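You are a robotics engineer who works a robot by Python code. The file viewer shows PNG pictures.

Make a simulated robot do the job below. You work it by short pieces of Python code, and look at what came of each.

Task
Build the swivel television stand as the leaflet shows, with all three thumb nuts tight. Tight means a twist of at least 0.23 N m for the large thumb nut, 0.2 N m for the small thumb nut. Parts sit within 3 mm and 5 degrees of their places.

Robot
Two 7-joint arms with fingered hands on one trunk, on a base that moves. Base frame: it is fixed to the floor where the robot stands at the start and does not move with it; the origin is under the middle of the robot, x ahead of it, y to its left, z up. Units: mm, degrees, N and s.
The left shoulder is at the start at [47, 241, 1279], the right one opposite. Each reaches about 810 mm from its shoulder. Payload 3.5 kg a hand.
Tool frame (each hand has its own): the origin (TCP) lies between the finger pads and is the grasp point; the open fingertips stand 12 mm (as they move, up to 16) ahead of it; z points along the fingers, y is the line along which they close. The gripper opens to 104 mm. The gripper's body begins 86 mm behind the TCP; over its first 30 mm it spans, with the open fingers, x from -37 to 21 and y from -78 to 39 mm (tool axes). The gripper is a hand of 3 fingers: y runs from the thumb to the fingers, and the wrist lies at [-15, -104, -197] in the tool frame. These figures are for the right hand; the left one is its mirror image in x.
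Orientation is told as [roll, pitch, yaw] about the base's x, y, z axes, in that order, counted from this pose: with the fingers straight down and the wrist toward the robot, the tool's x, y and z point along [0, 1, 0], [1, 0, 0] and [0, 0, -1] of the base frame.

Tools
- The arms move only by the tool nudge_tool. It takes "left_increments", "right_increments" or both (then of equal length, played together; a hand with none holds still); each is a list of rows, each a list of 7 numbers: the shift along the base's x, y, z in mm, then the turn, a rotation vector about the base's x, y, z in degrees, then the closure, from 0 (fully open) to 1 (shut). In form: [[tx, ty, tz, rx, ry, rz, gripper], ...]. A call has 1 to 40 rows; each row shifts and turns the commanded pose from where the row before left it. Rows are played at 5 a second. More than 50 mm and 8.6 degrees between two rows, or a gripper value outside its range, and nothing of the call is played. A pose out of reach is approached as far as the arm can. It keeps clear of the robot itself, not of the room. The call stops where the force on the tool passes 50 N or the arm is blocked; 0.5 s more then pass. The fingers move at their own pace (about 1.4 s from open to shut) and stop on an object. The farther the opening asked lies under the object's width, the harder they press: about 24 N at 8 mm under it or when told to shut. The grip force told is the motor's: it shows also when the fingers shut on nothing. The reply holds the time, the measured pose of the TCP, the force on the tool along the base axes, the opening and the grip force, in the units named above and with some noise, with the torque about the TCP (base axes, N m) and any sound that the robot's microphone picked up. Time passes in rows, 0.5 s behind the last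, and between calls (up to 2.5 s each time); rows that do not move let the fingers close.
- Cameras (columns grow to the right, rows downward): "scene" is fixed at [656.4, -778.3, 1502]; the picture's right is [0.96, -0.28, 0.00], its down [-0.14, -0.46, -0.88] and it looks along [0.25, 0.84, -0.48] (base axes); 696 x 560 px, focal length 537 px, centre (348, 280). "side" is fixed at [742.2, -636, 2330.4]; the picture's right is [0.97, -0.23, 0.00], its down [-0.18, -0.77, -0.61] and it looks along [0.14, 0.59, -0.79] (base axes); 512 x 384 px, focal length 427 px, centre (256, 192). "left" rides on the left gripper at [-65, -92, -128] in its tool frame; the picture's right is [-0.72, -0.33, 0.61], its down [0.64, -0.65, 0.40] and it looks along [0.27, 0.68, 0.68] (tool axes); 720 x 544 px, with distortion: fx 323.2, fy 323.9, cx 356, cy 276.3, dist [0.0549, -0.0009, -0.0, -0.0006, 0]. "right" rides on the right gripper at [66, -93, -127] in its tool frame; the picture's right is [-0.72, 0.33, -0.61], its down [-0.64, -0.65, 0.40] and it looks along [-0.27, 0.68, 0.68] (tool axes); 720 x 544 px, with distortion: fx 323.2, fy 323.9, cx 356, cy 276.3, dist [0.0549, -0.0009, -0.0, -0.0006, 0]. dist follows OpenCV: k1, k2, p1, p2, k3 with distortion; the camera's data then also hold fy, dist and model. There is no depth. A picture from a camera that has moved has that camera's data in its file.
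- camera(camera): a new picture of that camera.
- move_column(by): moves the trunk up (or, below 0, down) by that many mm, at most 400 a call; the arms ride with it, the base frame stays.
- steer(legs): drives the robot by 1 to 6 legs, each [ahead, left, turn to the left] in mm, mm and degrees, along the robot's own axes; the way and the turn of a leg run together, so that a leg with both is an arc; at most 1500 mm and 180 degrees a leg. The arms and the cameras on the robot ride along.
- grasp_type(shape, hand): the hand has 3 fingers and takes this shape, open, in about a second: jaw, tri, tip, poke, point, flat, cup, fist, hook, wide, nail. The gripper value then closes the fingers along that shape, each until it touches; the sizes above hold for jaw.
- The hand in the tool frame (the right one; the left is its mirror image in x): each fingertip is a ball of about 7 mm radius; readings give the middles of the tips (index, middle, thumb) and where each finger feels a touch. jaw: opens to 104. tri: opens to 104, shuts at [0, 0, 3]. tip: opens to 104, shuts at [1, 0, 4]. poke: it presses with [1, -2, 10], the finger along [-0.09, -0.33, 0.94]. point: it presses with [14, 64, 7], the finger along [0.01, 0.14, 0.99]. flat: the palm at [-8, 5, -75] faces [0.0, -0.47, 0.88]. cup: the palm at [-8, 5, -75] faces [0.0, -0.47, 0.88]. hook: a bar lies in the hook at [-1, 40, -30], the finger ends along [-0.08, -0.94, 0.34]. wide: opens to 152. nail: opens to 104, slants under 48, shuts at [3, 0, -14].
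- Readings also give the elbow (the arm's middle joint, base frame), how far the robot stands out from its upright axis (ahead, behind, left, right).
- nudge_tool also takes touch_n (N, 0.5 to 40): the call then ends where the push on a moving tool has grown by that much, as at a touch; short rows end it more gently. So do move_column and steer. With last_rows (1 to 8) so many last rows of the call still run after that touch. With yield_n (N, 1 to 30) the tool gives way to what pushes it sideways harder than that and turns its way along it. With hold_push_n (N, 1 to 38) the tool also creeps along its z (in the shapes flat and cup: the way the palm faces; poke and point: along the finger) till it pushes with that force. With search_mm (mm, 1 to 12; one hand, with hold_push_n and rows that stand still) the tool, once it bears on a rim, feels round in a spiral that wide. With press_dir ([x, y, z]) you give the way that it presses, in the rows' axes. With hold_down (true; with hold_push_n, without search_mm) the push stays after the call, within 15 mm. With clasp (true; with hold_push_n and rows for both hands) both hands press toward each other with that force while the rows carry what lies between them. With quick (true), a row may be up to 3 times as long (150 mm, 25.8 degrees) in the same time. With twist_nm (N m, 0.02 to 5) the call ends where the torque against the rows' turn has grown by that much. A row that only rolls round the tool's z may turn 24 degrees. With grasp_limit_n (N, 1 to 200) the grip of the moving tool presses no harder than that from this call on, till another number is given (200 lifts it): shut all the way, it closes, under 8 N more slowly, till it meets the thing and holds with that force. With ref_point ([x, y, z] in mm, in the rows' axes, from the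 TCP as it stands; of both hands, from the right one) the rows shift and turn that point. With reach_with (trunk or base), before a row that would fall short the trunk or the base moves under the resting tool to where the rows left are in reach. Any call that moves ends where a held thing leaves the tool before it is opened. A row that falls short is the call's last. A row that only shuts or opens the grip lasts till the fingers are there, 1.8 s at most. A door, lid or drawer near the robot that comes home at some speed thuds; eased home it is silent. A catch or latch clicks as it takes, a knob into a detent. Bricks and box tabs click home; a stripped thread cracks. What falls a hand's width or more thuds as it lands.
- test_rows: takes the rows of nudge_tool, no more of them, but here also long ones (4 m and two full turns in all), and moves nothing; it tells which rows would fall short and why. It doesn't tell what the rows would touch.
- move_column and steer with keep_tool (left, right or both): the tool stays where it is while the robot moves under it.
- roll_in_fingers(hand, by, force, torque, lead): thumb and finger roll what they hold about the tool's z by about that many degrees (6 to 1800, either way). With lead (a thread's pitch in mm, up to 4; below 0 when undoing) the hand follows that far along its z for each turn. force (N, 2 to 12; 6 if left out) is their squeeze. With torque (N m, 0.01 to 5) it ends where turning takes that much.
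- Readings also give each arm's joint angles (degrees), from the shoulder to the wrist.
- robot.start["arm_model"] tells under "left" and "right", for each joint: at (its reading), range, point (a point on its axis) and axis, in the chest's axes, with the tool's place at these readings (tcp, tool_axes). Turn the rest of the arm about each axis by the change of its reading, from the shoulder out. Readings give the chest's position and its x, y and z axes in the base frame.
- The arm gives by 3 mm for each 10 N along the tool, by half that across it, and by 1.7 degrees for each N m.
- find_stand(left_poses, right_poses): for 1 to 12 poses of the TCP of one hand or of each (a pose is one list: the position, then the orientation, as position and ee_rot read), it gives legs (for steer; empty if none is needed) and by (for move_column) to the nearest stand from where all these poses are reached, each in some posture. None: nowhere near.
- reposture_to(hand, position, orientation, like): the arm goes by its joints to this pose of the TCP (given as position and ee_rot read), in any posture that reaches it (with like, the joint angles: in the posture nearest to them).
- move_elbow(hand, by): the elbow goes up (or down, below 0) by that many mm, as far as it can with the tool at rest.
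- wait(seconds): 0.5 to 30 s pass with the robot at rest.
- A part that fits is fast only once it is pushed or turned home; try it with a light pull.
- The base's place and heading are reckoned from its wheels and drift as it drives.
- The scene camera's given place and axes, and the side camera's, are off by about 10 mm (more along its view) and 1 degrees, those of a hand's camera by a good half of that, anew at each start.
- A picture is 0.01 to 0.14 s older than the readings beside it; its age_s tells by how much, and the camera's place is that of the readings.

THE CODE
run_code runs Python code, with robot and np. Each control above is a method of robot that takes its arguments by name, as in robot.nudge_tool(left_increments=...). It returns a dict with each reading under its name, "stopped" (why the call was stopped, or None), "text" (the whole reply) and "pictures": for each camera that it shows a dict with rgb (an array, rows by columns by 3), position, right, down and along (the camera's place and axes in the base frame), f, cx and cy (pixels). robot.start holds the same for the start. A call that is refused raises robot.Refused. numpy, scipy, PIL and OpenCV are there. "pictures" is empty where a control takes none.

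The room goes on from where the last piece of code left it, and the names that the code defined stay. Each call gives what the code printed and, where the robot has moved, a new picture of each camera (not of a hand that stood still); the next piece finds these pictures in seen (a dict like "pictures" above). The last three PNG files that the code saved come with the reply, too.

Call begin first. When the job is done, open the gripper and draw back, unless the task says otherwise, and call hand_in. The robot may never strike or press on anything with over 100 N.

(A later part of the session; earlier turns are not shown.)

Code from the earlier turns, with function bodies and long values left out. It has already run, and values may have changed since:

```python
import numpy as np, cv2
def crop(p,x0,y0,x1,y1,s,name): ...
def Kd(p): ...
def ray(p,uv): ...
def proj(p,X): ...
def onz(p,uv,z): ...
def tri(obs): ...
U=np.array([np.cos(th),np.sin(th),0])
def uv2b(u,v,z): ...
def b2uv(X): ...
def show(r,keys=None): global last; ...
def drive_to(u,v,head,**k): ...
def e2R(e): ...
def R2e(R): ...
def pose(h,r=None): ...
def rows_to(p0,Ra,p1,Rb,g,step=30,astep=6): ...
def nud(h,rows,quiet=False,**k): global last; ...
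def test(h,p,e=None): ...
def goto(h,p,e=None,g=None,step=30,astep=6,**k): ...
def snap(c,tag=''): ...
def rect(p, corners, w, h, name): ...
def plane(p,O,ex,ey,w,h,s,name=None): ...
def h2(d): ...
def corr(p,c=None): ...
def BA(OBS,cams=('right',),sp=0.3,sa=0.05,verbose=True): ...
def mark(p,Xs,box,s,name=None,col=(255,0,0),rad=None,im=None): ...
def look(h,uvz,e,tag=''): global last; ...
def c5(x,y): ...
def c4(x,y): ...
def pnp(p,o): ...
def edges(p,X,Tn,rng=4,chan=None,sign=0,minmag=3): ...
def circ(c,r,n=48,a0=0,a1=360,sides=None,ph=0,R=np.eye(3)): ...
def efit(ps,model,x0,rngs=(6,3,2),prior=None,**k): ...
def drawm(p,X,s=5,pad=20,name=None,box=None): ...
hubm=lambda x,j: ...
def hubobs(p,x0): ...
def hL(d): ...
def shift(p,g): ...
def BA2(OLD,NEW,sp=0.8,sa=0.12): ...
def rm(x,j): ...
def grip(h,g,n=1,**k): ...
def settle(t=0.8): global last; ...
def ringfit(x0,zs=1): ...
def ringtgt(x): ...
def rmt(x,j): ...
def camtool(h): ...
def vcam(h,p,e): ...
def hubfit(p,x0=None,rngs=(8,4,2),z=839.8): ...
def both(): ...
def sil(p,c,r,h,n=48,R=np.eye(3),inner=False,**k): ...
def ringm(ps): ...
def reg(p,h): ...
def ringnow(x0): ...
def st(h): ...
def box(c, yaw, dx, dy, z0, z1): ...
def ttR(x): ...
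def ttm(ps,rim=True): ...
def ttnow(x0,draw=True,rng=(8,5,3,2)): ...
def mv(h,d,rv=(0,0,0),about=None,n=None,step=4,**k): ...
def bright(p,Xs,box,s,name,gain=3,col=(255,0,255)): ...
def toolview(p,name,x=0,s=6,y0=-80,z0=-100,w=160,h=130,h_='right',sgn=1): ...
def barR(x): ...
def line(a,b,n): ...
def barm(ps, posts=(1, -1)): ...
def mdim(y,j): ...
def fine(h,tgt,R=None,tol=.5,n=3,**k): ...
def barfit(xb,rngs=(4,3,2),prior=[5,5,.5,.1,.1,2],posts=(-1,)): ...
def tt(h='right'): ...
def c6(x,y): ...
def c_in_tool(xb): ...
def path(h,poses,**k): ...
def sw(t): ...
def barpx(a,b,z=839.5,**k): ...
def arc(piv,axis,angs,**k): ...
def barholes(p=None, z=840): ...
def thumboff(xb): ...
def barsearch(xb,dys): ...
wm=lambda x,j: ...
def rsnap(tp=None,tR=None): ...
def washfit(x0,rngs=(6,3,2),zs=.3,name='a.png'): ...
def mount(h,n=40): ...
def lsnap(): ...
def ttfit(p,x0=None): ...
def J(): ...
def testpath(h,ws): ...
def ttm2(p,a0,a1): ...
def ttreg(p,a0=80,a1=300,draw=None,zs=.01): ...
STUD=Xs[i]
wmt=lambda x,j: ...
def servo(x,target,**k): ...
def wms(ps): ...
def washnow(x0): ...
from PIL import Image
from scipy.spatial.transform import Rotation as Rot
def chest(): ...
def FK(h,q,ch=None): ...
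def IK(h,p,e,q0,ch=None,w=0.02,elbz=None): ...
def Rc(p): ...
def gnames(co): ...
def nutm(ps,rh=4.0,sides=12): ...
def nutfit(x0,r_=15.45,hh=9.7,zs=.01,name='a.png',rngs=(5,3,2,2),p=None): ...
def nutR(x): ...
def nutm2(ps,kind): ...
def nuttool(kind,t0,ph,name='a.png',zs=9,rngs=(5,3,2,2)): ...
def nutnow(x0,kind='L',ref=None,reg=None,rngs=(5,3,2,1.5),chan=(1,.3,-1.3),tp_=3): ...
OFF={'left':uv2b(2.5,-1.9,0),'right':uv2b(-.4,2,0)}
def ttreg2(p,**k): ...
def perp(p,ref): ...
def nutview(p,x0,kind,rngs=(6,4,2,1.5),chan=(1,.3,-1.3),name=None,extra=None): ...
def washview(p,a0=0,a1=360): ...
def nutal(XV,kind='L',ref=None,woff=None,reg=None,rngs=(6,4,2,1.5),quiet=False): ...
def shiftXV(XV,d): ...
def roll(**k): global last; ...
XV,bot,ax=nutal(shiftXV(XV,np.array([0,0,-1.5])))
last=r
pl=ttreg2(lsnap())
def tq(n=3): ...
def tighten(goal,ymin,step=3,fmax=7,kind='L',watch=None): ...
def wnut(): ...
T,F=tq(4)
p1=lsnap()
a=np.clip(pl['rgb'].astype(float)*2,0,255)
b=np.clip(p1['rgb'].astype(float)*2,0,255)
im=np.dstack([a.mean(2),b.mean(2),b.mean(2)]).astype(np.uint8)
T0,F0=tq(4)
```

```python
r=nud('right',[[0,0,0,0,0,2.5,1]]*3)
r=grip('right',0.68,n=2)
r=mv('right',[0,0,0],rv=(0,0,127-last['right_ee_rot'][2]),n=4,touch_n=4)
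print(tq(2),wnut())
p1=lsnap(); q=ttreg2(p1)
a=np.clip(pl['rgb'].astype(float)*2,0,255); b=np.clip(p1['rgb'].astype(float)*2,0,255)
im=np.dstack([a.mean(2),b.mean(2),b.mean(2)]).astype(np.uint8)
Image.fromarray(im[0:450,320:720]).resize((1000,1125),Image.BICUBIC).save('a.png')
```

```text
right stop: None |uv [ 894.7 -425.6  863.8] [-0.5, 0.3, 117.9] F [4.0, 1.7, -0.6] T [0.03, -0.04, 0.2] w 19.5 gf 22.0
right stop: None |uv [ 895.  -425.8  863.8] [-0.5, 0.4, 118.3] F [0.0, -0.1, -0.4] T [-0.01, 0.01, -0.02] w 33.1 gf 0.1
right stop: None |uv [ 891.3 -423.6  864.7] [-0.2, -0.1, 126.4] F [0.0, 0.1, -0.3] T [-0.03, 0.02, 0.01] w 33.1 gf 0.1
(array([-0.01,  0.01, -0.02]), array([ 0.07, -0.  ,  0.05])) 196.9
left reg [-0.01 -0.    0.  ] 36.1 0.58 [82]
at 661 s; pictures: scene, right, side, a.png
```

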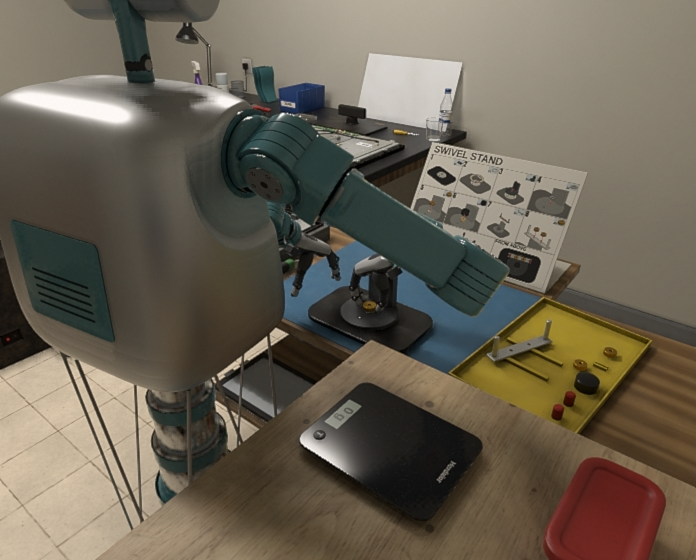

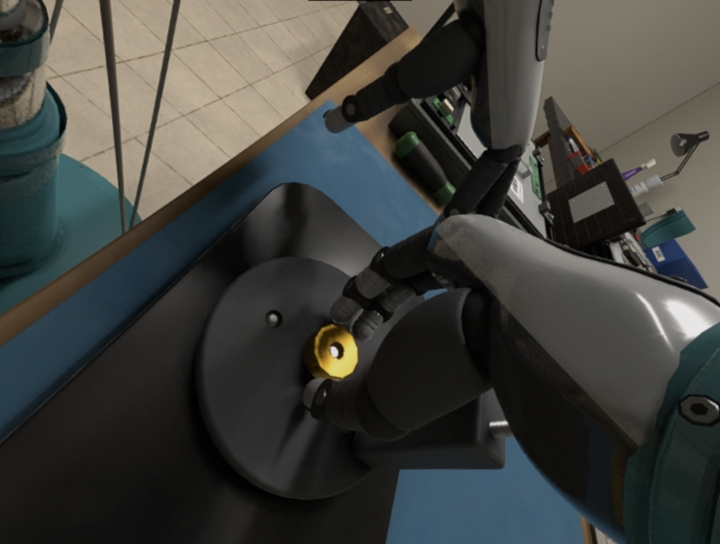

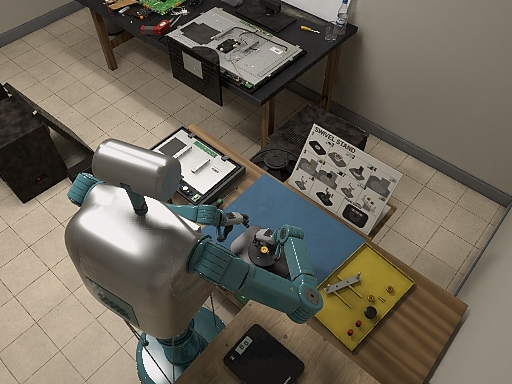

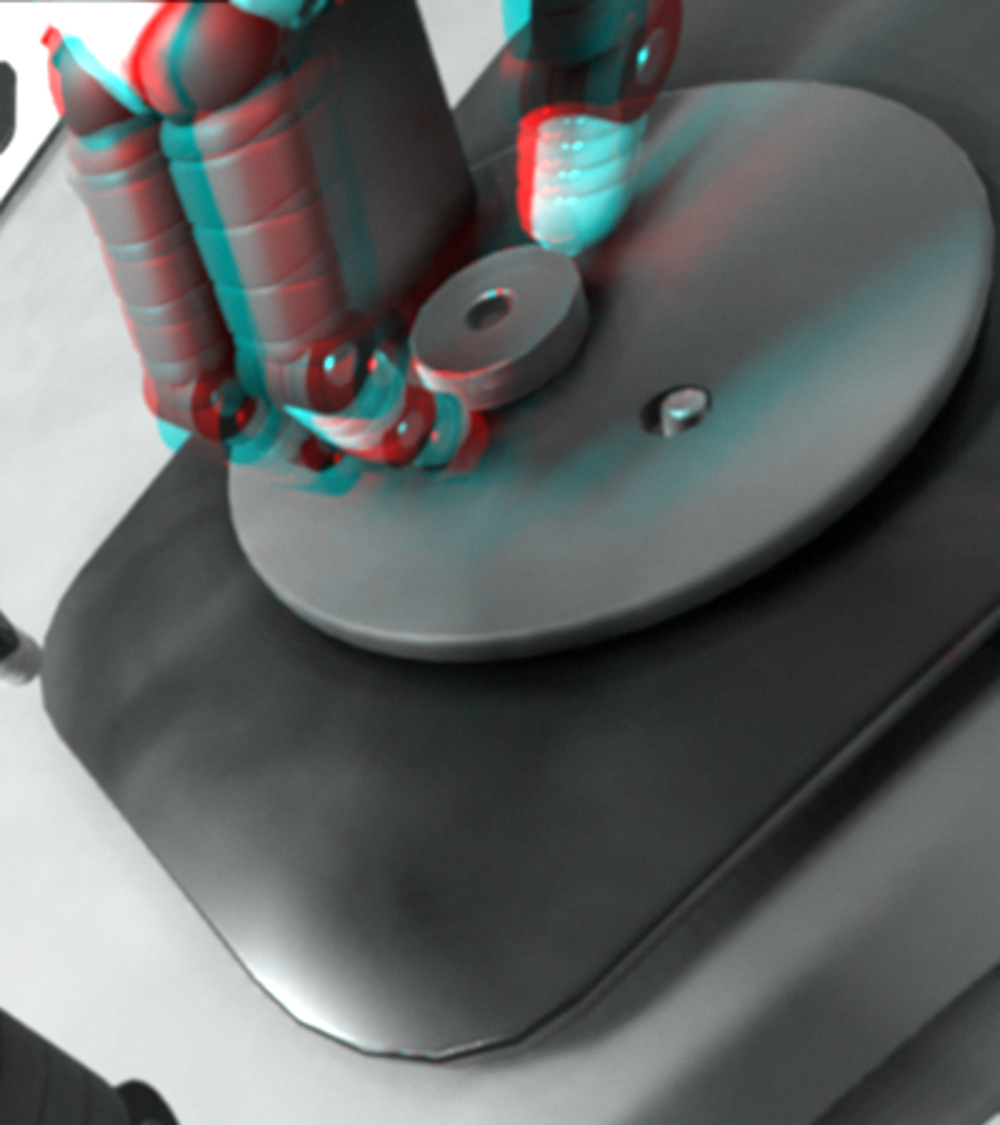

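```python
r=mv('right',np.array([0,0,25.])-2*U,n=4,touch_n=5)
r=goto('right',uv2b(875,-450,905),[0,0,127],step=14)
XV,bot,ax=nutal(XV)
r=goto('right',uv2b(885,-540,920),[0,0,115],step=25,astep=5)
r=goto('right',uv2b(970,-640,940),[0,0,75],step=25,astep=5); J()
r=goto('right',uv2b(975,-790,935),[0,0,26],step=25,astep=5); J()
r=goto('right',uv2b(945,-865,900),[0,0,26],g=0.45,step=20,astep=5); J()
settle(.5); pA=rsnap()
CP=uv2b(962.8,-874.7,845); c_=np.ravel(proj(pA,CP))
bright(pA,[CP],(int(c_[0]-80),int(c_[1]-80),int(c_[0]+80),int(c_[1]+80)),5,'c.png',2)
```

```text
right stop: None |uv [ 890.5 -421.2  889.8] [-0.4, -0.2, 126.4] F [0.0, 0.8, -0.6] T [0.0, 0.0, 0.01] w 33.1 gf 0.1
right stop: None |uv [ 874.7 -452.8  904. ] [0.0, 0.3, 126.7] F [-0.2, -0.6, -0.4] T [0.01, 0.0, 0.02] w 33.1 gf 0.0
right reg [-0.7  -3.01 -0.  ] 35.8 0.52 [76]
left reg [ 0.01 -0.21  0.  ] 36.3 0.37 [82]
  right [-1.31 -0.89  2.68] lean [-0.21 -0.78] ph 10.1 0.13 [64]
  left [ 1.99 -1.94  1.24] lean [-1.1   0.43] ph 16.2 0.11 [64]
TOP [-0.63  0.28  2.64] z each [1.  4.3] BOTTOM [-0.52  0.3  -6.76] lean [-0.65 -0.18]
right stop: None |uv [ 886.1 -538.6  919.1] [0.1, 0.0, 115.4] F [0.3, 0.0, 0.0] T [-0.01, 0.03, -0.03] w 33.1 gf 0.0
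right stop: None |uv [ 969.4 -641.4  940.4] [0.2, 0.1, 74.9] F [-0.3, 0.7, 0.7] T [-0.03, 0.02, 0.0] w 33.1 gf 0.1
elbow [ 661. -792. 1271.] [14.7, 90.6, -38.2, 102.3, 103.6, -28.2, -29.1]
right stop: None |uv [ 974.6 -789.   934.9] [-0.1, 0.1, 26.2] F [-0.5, 0.7, 0.4] T [0.02, 0.01, 0.0] w 33.1 gf 0.0
elbow [ 649. -795. 1305.] [15.0, 99.2, -49.8, 96.2, 59.1, -18.8, 51.6]
right stop: None |uv [ 945.4 -865.9  900.9] [0.0, -0.1, 25.8] F [-0.5, -0.1, 0.6] T [0.03, -0.02, 0.0] w 54.7 gf 0.0
elbow [ 652. -795. 1294.] [17.1, 96.9, -61.5, 81.0, 115.0, -7.2, -6.4]
at 672 s; pictures: scene, right, side, a.png, b.png, c.png
```

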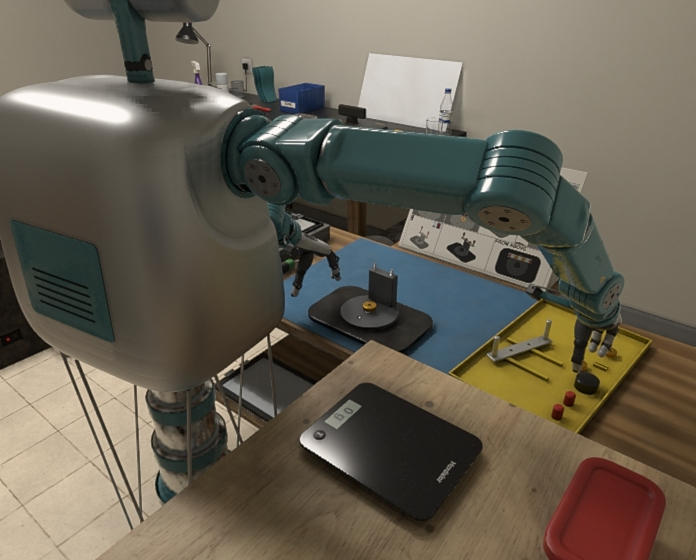

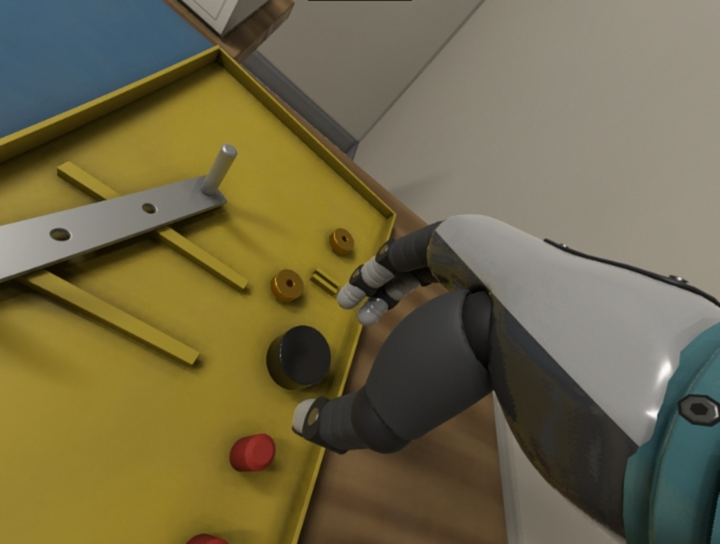

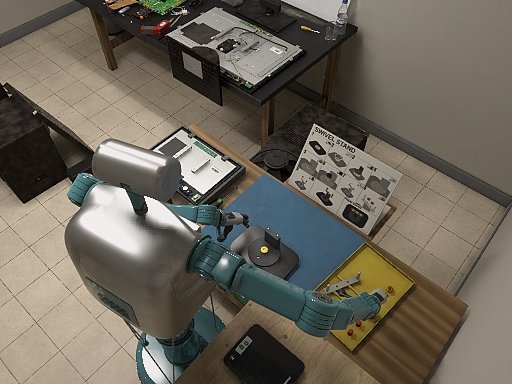

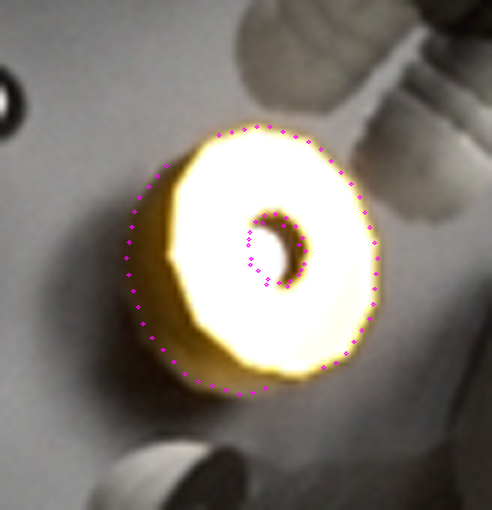

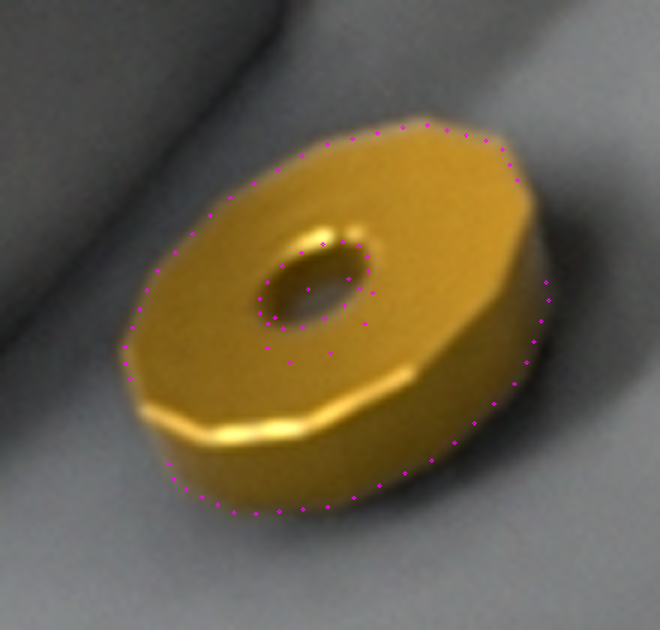

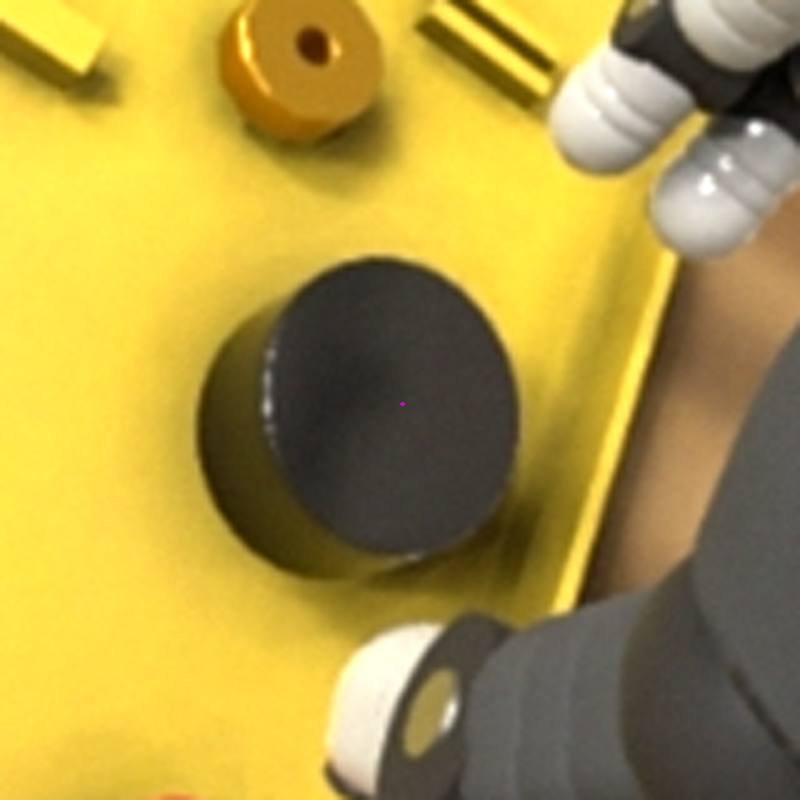

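```python
r=robot.move_elbow(hand='right',by=-130); last=r; st('right'); J()
def capm(ps,fl=825.5):
    return lambda x,j: sil(ps[j],np.r_[x[:2],fl+x[3]],x[2],x[3],48)
settle(.5); pA=rsnap()
x,e,n=efit([pA],capm([pA]),np.r_[CP[:2],19,19],rngs=(6,3,2,1.5),minmag=2); print(b2uv(np.r_[x[:2],0]),x[2:],e,n)
r=goto('right',np.r_[x[:2],866],[0,0,26],step=10,touch_n=4); settle(.5); J()
pB=rsnap()
x,e,n=efit([pB],capm([pB]),x,rngs=(6,3,2,1.5),minmag=2); print(b2uv(np.r_[x[:2],0]),x[2:],e,n)
drawm(pB,capm([pB])(x,0)[0],s=6,name='a.png'); XC=x; tt()
```

```text
right stop: None |uv [ 946.2 -867.   900.2] [-0.1, 0.0, 25.8] F [-0.3, 0.8, 0.9] T [-0.02, -0.01, 0.02] w 54.7 gf 0.0
elbow [ 602. -802. 1230.] [120.4, 103.2, -142.9, 81.6, 84.6, -25.0, 4.8]
[ 963.75 -875.      0.  ] [21.27 18.35] 0.11 [48]
right stop: None |uv [ 962.5 -873.3  866.5] [0.1, 0.1, 26.2] F [-0.3, -0.3, -0.2] T [0.01, 0.03, 0.03] w 54.7 gf 0.0
elbow [ 672. -790. 1257.] [97.6, 86.9, -143.4, 70.1, 140.2, -8.0, -32.4]
[ 962.63 -873.44    0.  ] [20.75 20.29] 0.08 [48]
tips [[8.4, 34.7, 3.6], [-8.4, 34.8, 3.9], [0.4, -36.4, 3.3]] touch None meanF [-0.04, 0.01, -0.21]
at 678 s; pictures: scene, right, side, a.png
```

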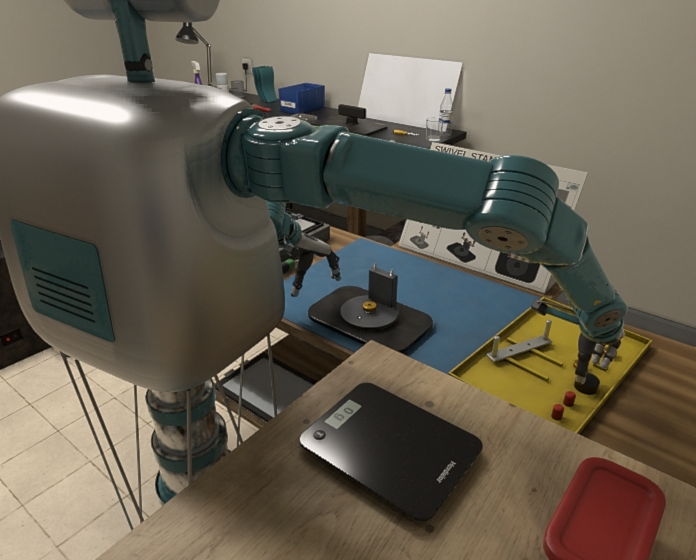

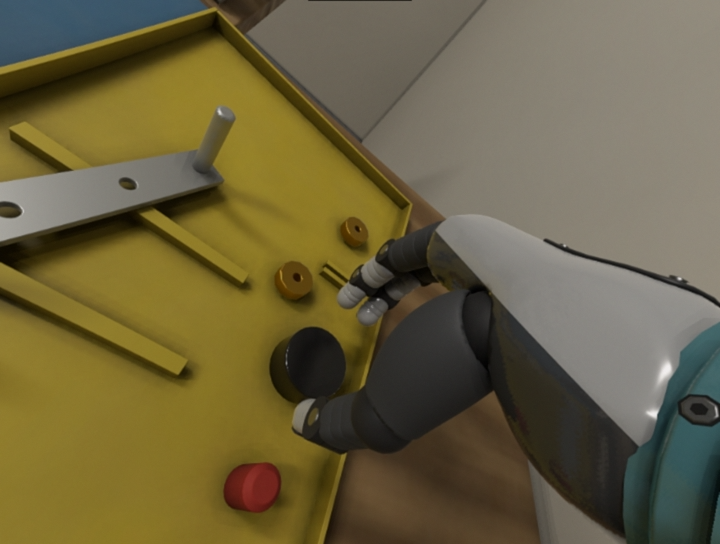

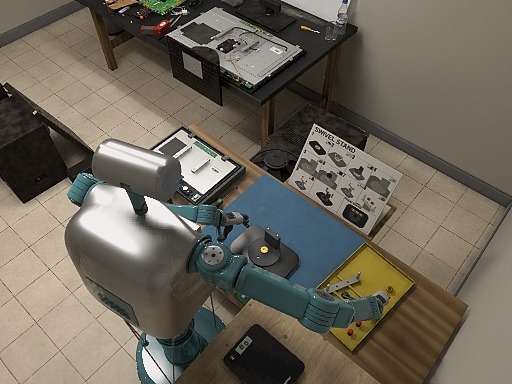

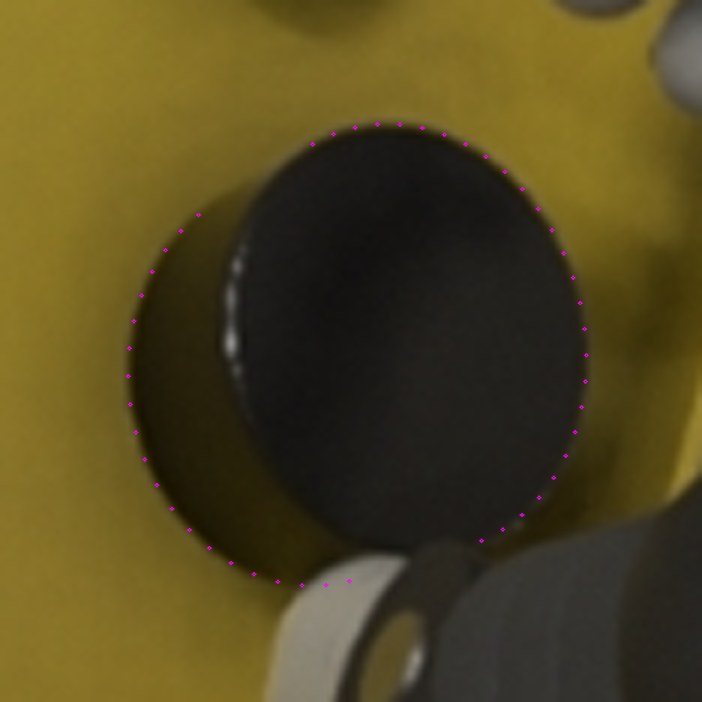

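```python
r=goto('right',np.r_[XC[:2],930],[0,0,26],step=15); J()
for ez in (1100,1130,1160):
    for P_ in (np.r_[XC[:2],930],np.r_[XC[:2],840]):
        print(ez,IK('right',P_,[0,0,26],[25,55,-20,75,40,-40,30],elbz=ez))
```

```text
right stop: None |uv [ 963.2 -873.7  930.1] [0.1, 0.0, 26.1] F [-0.8, 0.4, -0.4] T [-0.02, -0.03, 0.02] w 54.7 gf 0.1
elbow [ 621. -803. 1260.] [104.7, 98.0, -129.5, 78.0, 95.5, -24.2, -0.8]
1100 (array([ -9.,  50.,  39.,  79.,  56., -63., -14.]), np.float64(0.0), array([ 610., -742., 1100.]))
1100 (array([ -8.,  52.,  23.,  65.,  64., -45., -19.]), np.float64(0.0), array([ 617., -741., 1100.]))
1130 (array([-17.,  57.,  35.,  79.,  63., -56.,  -9.]), np.float64(0.0), array([ 599., -763., 1130.]))
1130 (array([-12.,  59.,  13.,  65.,  74., -37., -14.]), np.float64(0.0), array([ 617., -761., 1130.]))
1160 (array([-25.,  63.,  32.,  79.,  70., -49.,  -5.]), np.float64(0.0), array([ 595., -778., 1160.]))
1160 (array([-14.,  67.,   2.,  65.,  83., -29., -11.]), np.float64(0.0), array([ 624., -775., 1160.]))
at 679 s; pictures: scene, right, side
```

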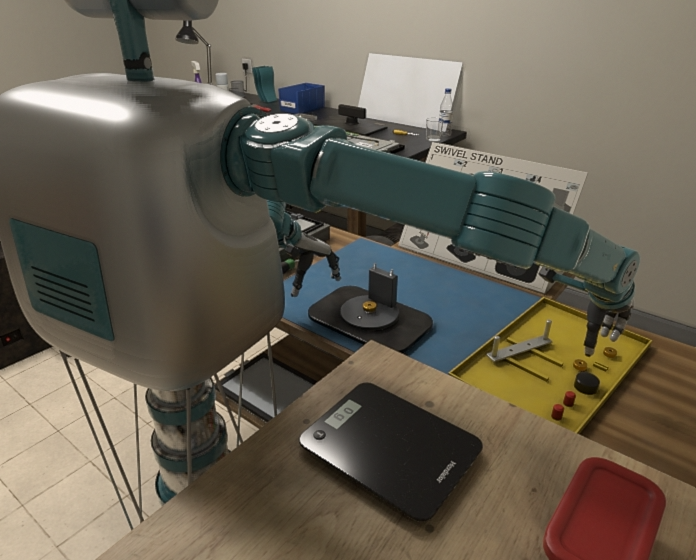

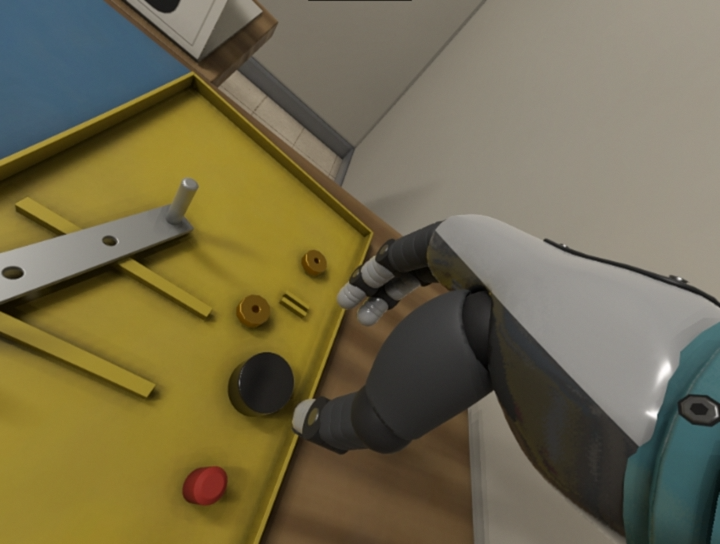

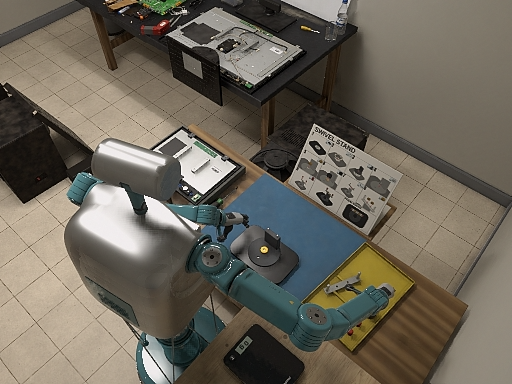

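```python
P_=uv2b(1000,-800,1000)
r=goto('right',P_,[0,0,15],step=25); J()
q_,err,el=IK('right',P_,[0,0,15],[25,55,0,80,55,-60,20],elbz=1130); print(q_,err,el)
r=robot.reposture_to(hand='right',position=list(P_),orientation=[0,0,15],like=list(map(float,q_))); last=r; st('right'); J()
r=goto('right',np.r_[XC[:2],900],[0,0,20],step=25); J()
r=goto('right',np.r_[XC[:2],866],[0,0,20],step=10,touch_n=4); settle(.5); J()
pB=rsnap()
x,e,n=efit([pB],capm([pB]),XC,rngs=(6,3,2,1.5),minmag=2); print(b2uv(np.r_[x[:2],0]),x[2:],e,n)
drawm(pB,capm([pB])(x,0)[0],s=6,name='a.png'); XC=x; tt()
```

```text
right stop: None |uv [ 998.8 -800.8 1000.2] [0.0, -0.2, 14.6] F [-0.9, 0.7, -0.6] T [-0.02, -0.01, -0.01] w 54.7 gf 0.1
elbow [ 625. -801. 1263.] [105.4, 97.6, -115.3, 97.6, 59.9, -46.8, 46.0]
[ -7.  58.  29.  97.  45. -73.  23.] 0.0 [ 626. -760. 1130.]
right stop: None |uv [1000.4 -800.4  999.3] [-0.3, -0.1, 15.2] F [0.1, 0.2, -0.6] T [-0.04, 0.0, 0.05] w 54.7 gf 0.1
elbow [ 626. -759. 1126.] [-7.2, 57.8, 28.8, 97.4, 45.1, -72.4, 22.6]
right stop: None |uv [ 962.1 -875.4  901.6] [0.5, 0.2, 19.8] F [-1.1, -0.4, -0.4] T [-0.03, 0.03, 0.04] w 54.7 gf 0.0
elbow [ 602. -750. 1109.] [-12.3, 52.2, 32.3, 77.1, 55.1, -54.9, -3.8]
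right stop: None |uv [ 962.4 -872.3  866.2] [0.1, -0.1, 19.9] F [-0.7, 0.0, -0.3] T [0.01, 0.02, 0.0] w 54.7 gf 0.2
elbow [ 606. -739. 1095.] [-9.7, 49.6, 28.3, 73.1, 53.5, -50.0, -5.8]
[ 962.95 -875.35    0.  ] [21.35 18.95] 0.12 [48]
tips [[8.4, 34.7, 3.6], [-8.4, 34.8, 3.9], [0.4, -36.4, 3.3]] touch None meanF [0.05, 0.11, 0.38]
at 689 s; pictures: scene, right, side, a.png
```

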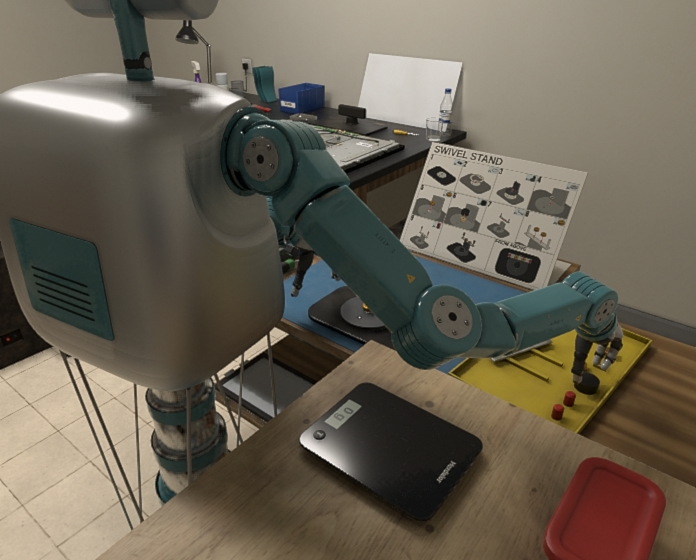

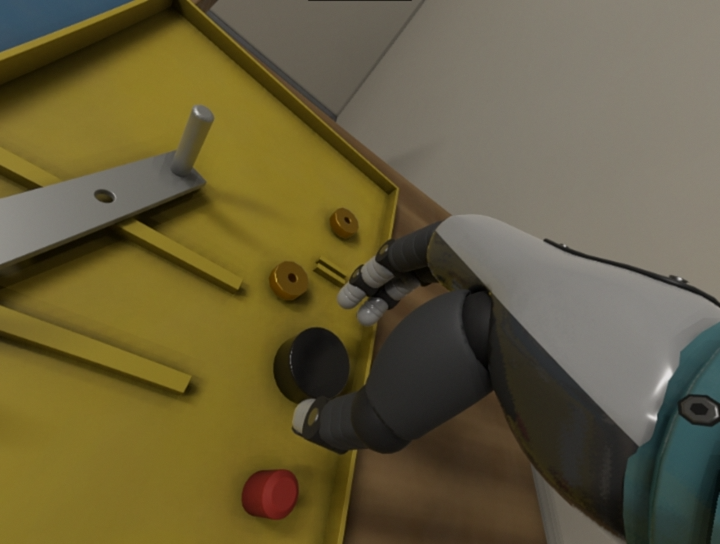

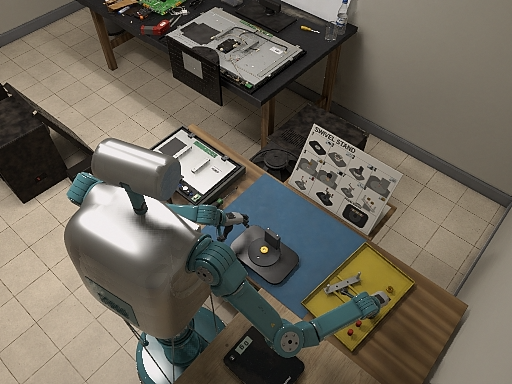

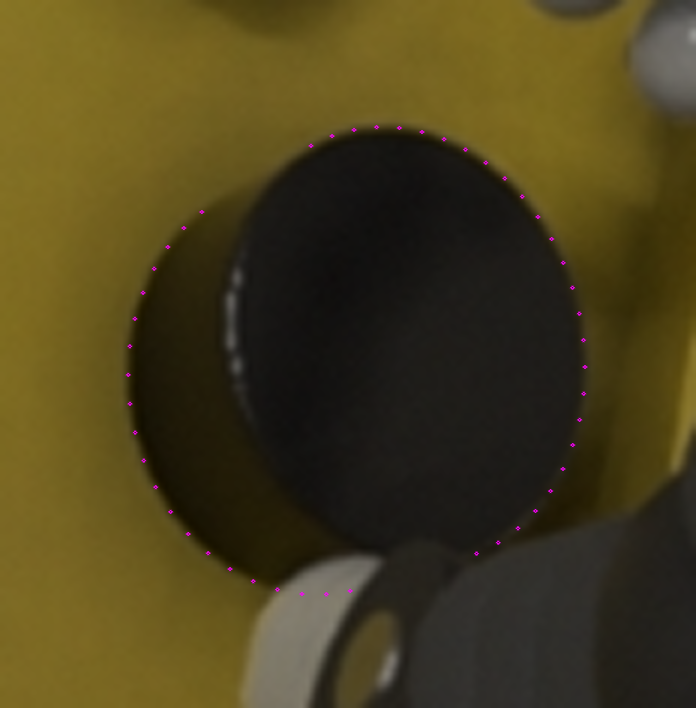

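```python
r=goto('right',np.r_[XC[:2],841],[0,0,20],step=5,touch_n=3); settle(.5)
pB=rsnap(); tp,tR=pose('right')
x,e,n=efit([pB],capm([pB]),XC,rngs=(6,3,2,1.5),minmag=2); print(b2uv(np.r_[x[:2],0]),x[2:],e,n,'tool',tR.T@(np.r_[x[:2],825.5+x[3]]-tp))
drawm(pB,capm([pB])(x,0)[0],s=6,name='b.png')
r=grip('right',1,n=3,grasp_limit_n=10); settle(.6); st('right'); tt()
pB=rsnap(); tp,tR=pose('right')
x,e,n=efit([pB],capm([pB]),x,rngs=(6,3,2,1.5),minmag=2); print(b2uv(np.r_[x[:2],0]),x[2:],e,n,'tool',tR.T@(np.r_[x[:2],825.5+x[3]]-tp))
drawm(pB,capm([pB])(x,0)[0],s=6,name='a.png'); XC=x; CAPT=tR.T@(np.r_[x[:2],825.5+x[3]]-tp)
```

```text
right stop: None |uv [ 963.3 -875.4  839.9] [-0.4, 0.3, 20.3] F [-0.1, 0.3, 0.4] T [-0.04, 0.0, 0.01] w 54.7 gf 0.2
[ 962.67 -873.74    0.  ] [20.76 20.05] 0.11 [48] tool [ 1.24 -0.95 -5.56]
right stop: None |uv [ 963.2 -875.2  840. ] [-0.4, 0.3, 20.3] F [0.3, -0.5, -0.7] T [-0.01, -0.01, -0.01] w 35.1 gf 7.7
right stop: None |uv [ 963.2 -875.2  839.9] [-0.4, 0.3, 20.3] F [0.3, -0.3, -0.4] T [-0.04, 0.0, 0.01] w 35.3 gf 8.8
tips [[9.4, 25.3, 4.8], [-8.9, 23.7, 3.6], [-0.1, -24.8, 3.3]] touch [[6.6, 19.9, 4.0], [-7.4, 19.1, 3.8], [1.6, -20.1, 2.8]] meanF [0.23, 0.05, -0.04]
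[ 964.48 -874.42    0.  ] [21.01 19.65] 0.09 [46] tool [ 1.07  0.97 -5.26]
at 693 s; pictures: scene, right, side, b.png, a.png
```

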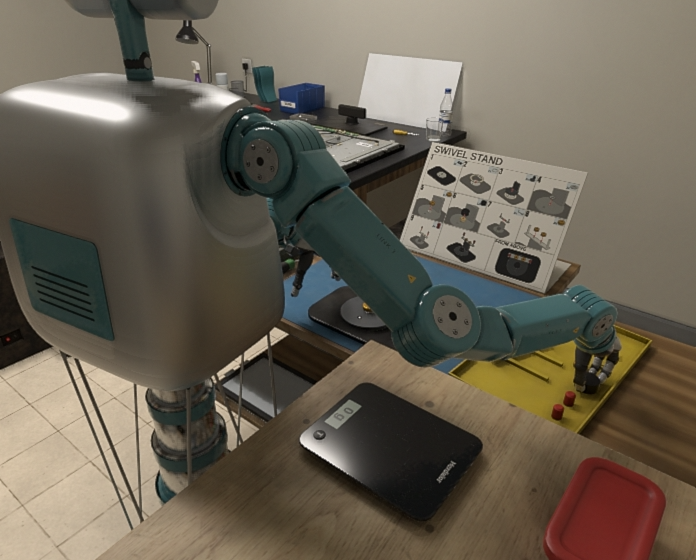

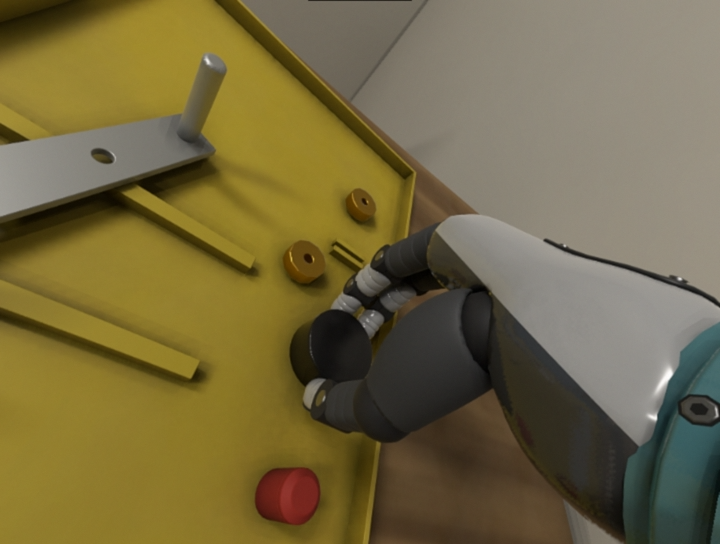

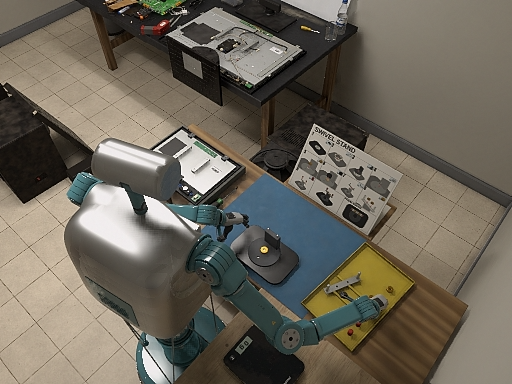

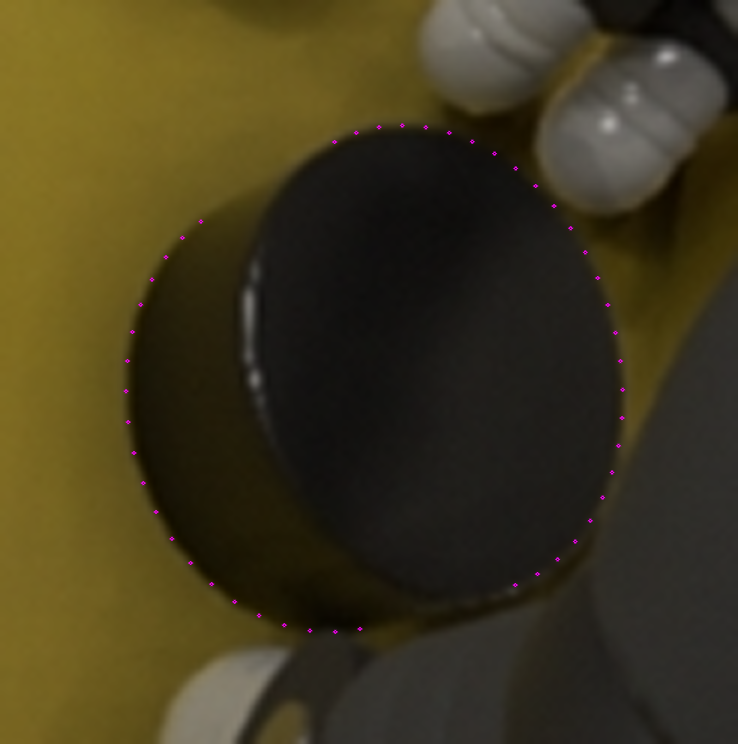

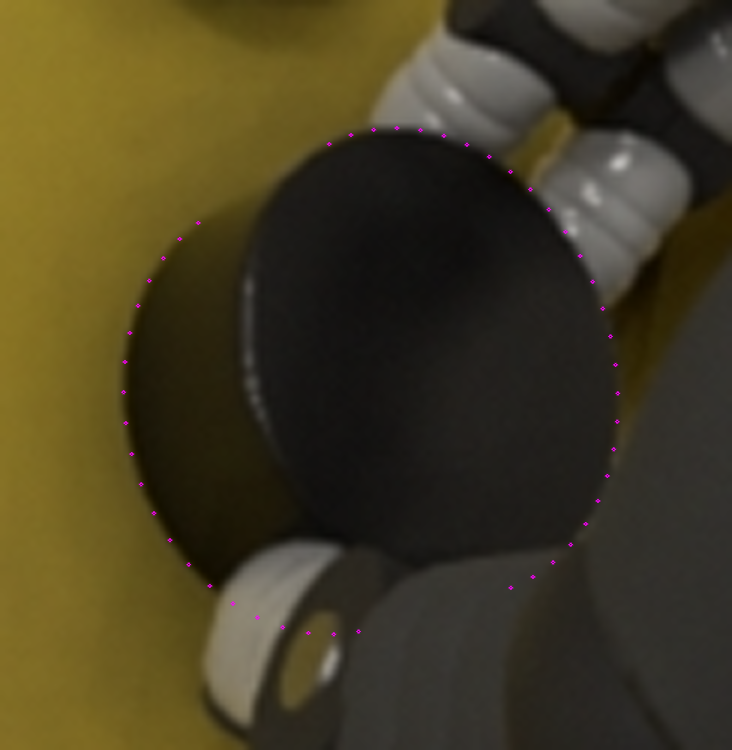

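```python
r=mv('right',[0,0,30],n=5); 
r=goto('right',uv2b(975,-830,935),[0,0,25],step=18,astep=4); J(); tt()
testpath('right',[(uv2b(990,-700,940),[0,0,55]),(uv2b(970,-620,935),[0,0,80]),(uv2b(885,-540,925),[0,0,115]),(uv2b(875,-450,905),[0,0,127]),(uv2b(890,-423,895),[0,0,127]),(uv2b(890,-423,865),[0,0,127])])
r=goto('right',uv2b(990,-700,940),[0,0,55],step=20,astep=4); J()
r=goto('right',uv2b(970,-620,935),[0,0,80],step=20,astep=4); J()
```

```text
right stop: None |uv [ 963.4 -875.3  870.8] [-0.4, 0.3, 20.3] F [0.3, -0.1, -0.5] T [-0.02, 0.03, 0.0] w 34.0 gf 10.3
right stop: None |uv [ 975.2 -828.3  933. ] [0.4, -0.3, 24.7] F [0.5, 0.4, -0.1] T [0.0, -0.02, 0.0] w 34.0 gf 10.0
elbow [ 600. -752. 1113.] [-13.5, 52.8, 32.5, 87.8, 53.9, -60.2, 0.9]
tips [[9.4, 25.3, 4.8], [-9.8, 23.5, 2.3], [-0.1, -24.8, 3.3]] touch [[6.4, 20.0, 4.3], [-6.7, 18.8, 2.4], [2.3, -20.4, 3.1]] meanF None
every row is in reach
right stop: None |uv [ 990.7 -700.6  940.8] [-0.1, 0.1, 55.0] F [-0.8, 0.1, 0.0] T [-0.01, -0.02, -0.03] w 35.3 gf 9.8
elbow [ 617. -749. 1114.] [-8.9, 55.4, 20.3, 97.8, 66.0, -62.2, -14.9]
right stop: None |uv [ 969.6 -620.4  935.1] [-0.3, -0.2, 80.1] F [0.3, -0.1, 0.1] T [0.0, 0.0, 0.0] w 35.1 gf 10.5
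elbow [ 629. -749. 1117.] [-5.3, 56.1, 11.6, 102.5, 76.4, -64.8, -32.9]
at 700 s; pictures: scene, right, side
```

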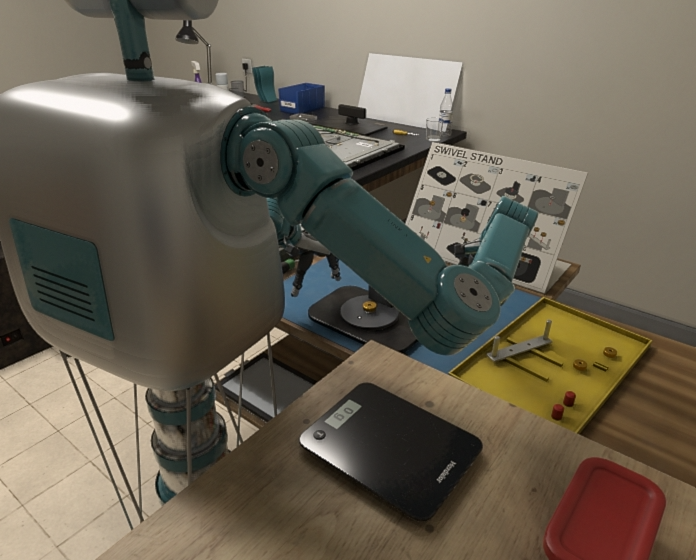

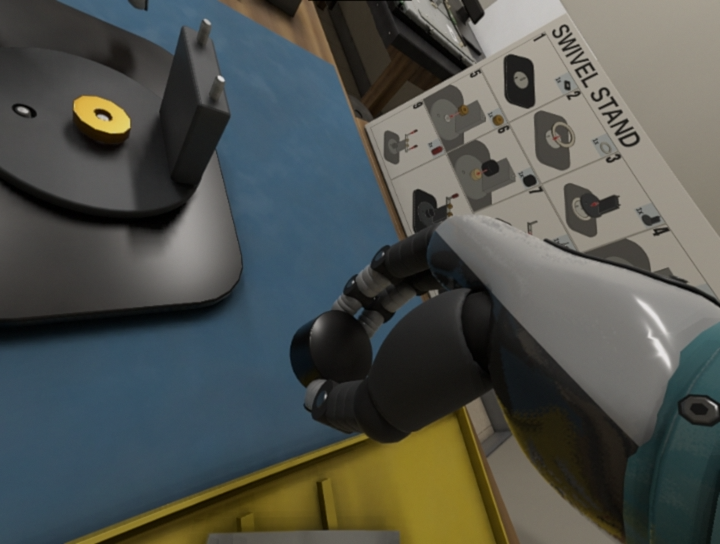

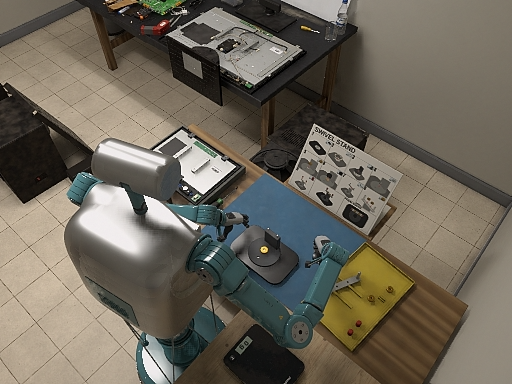

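```python
pA=rsnap(); bright(pA,[STUD],(50,70,160,170),8,'c.png',2.5)
r=goto('right',uv2b(885,-540,925),[0,0,115],step=20,astep=4); J()
r=goto('right',uv2b(875,-450,905),[0,0,127],step=14,astep=4); J()
r=goto('right',uv2b(891.5,-423,892),[0,0,127],step=8,astep=4,touch_n=4); settle(.6); J(); tt()
def cylm(ps,r_,h_):
    def m(x,j):
        R_=Rot.from_euler('xy',x[3:5],degrees=True).as_matrix(); return sil(ps[j],x[:3],r_,h_,48,R=R_)
    return m
def cylal(XV,r_,h_,ref,woff=(0,0),reg=None,rngs=(6,4,2,1.5),chan=None,minmag=1.5,gain=2.5,tprior=6,zp=9):
    reg=reg or ttreg2
    ps=[reg(rsnap()),reg(lsnap())]; N=[];b=[];axs=[];out=[]
    for j,p in enumerate(ps):
        m=cylm([p],r_,h_)
        x,e,n=efit([p],m,np.array(XV[j]),rngs=rngs,chan=chan,minmag=minmag,prior=[9,9,zp,tprior,tprior]); nn=perp(p,ref)
        ax=Rot.from_euler('xy',x[3:5],degrees=True).as_matrix()[:,2]
        q2=dict(p); q2['rgb']=np.clip(p['rgb']*gain,0,255).astype(np.uint8); drawm(q2,np.r_[m(x,0)[0],circ(ref,3,8)[0]],s=5,name='ab'[j]+'.png')
        N.append(nn[:2]); b.append((x[:3]-ax*h_/2-ref)@nn-woff[j]); axs.append(ax); out.append(x)
        print(' ',p['cam'],b2uv(x[:3]-ref),'lean',np.degrees(b2uv(ax))[:2],e,n)
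    d=np.r_[np.linalg.solve(np.array(N),np.array(b)),0]; ax=np.mean(axs,0); zs=[]
    for p,x,a_ in zip(ps,out,axs):
        v=x[:3]-a_*h_/2-p['position']; t=((ref+d-p['position'])[:2]@v[:2])/(v[:2]@v[:2]); zs.append(p['position'][2]+t*v[2]-ref[2])
    d[2]=np.mean(zs); bot=d-ax*h_/2
    print('MID',b2uv(d),'z each',np.round(zs,1),'BOTTOM',b2uv(bot),'lean',np.degrees(b2uv(ax))[:2])
    return out,bot,ax
tp,tR=pose('right'); x0=np.r_[tp+tR@CAPT+OFF['right']*0,0,0]
NT=STUD+uv2b(-.6,.35,5.0)
XV2,bot,ax=cylal([x0,x0],21,19.7,NT,rngs=(9,5,3,2))
```

```text
right stop: None |uv [ 885.2 -538.3  925. ] [0.1, 0.3, 115.1] F [0.1, -0.6, -0.2] T [-0.03, -0.02, 0.01] w 34.7 gf 9.9
elbow [ 620. -752. 1117.] [-8.1, 57.0, 4.9, 113.7, 86.3, -72.3, -54.9]
right stop: None |uv [ 874.1 -450.6  905.8] [0.1, -0.2, 127.0] F [-0.1, 0.2, 0.4] T [0.02, -0.03, 0.03] w 34.8 gf 10.0
elbow [ 662. -713. 1079.] [7.4, 48.9, -14.5, 114.7, 78.3, -75.9, -53.9]
right stop: None |uv [ 892.5 -423.6  891.2] [-0.2, 0.3, 127.0] F [0.4, -0.7, -0.5] T [0.0, 0.01, 0.0] w 34.8 gf 10.3
elbow [ 679. -687. 1062.] [13.3, 43.7, -20.1, 110.3, 73.7, -76.5, -53.0]
tips [[8.5, 25.0, 4.3], [-8.8, 23.6, 2.3], [-0.1, -24.8, 3.3]] touch [[7.5, 19.7, 3.7], [-7.6, 18.3, 3.1], [2.5, -20.1, 3.1]] meanF [0.31, 0.03, -0.16]
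right reg [-0.04  0.14 -0.  ] 33.4 0.46 [72]
left reg [-0.47  0.24  0.  ] 35.8 0.31 [83]
  right [-0.44 -0.54 29.98] lean [-0.76 -2.04] 0.18 [48]
  left [-4.19  4.64 37.64] lean [ 2.82 -4.16] 0.34 [42]
MID [ 0.82  1.43 20.23] z each [17.6 22.9] BOTTOM [ 0.64  1.96 10.41] lean [ 1.03 -3.1 ]
at 707 s; pictures: scene, right, side, c.png, a.png, b.png
```

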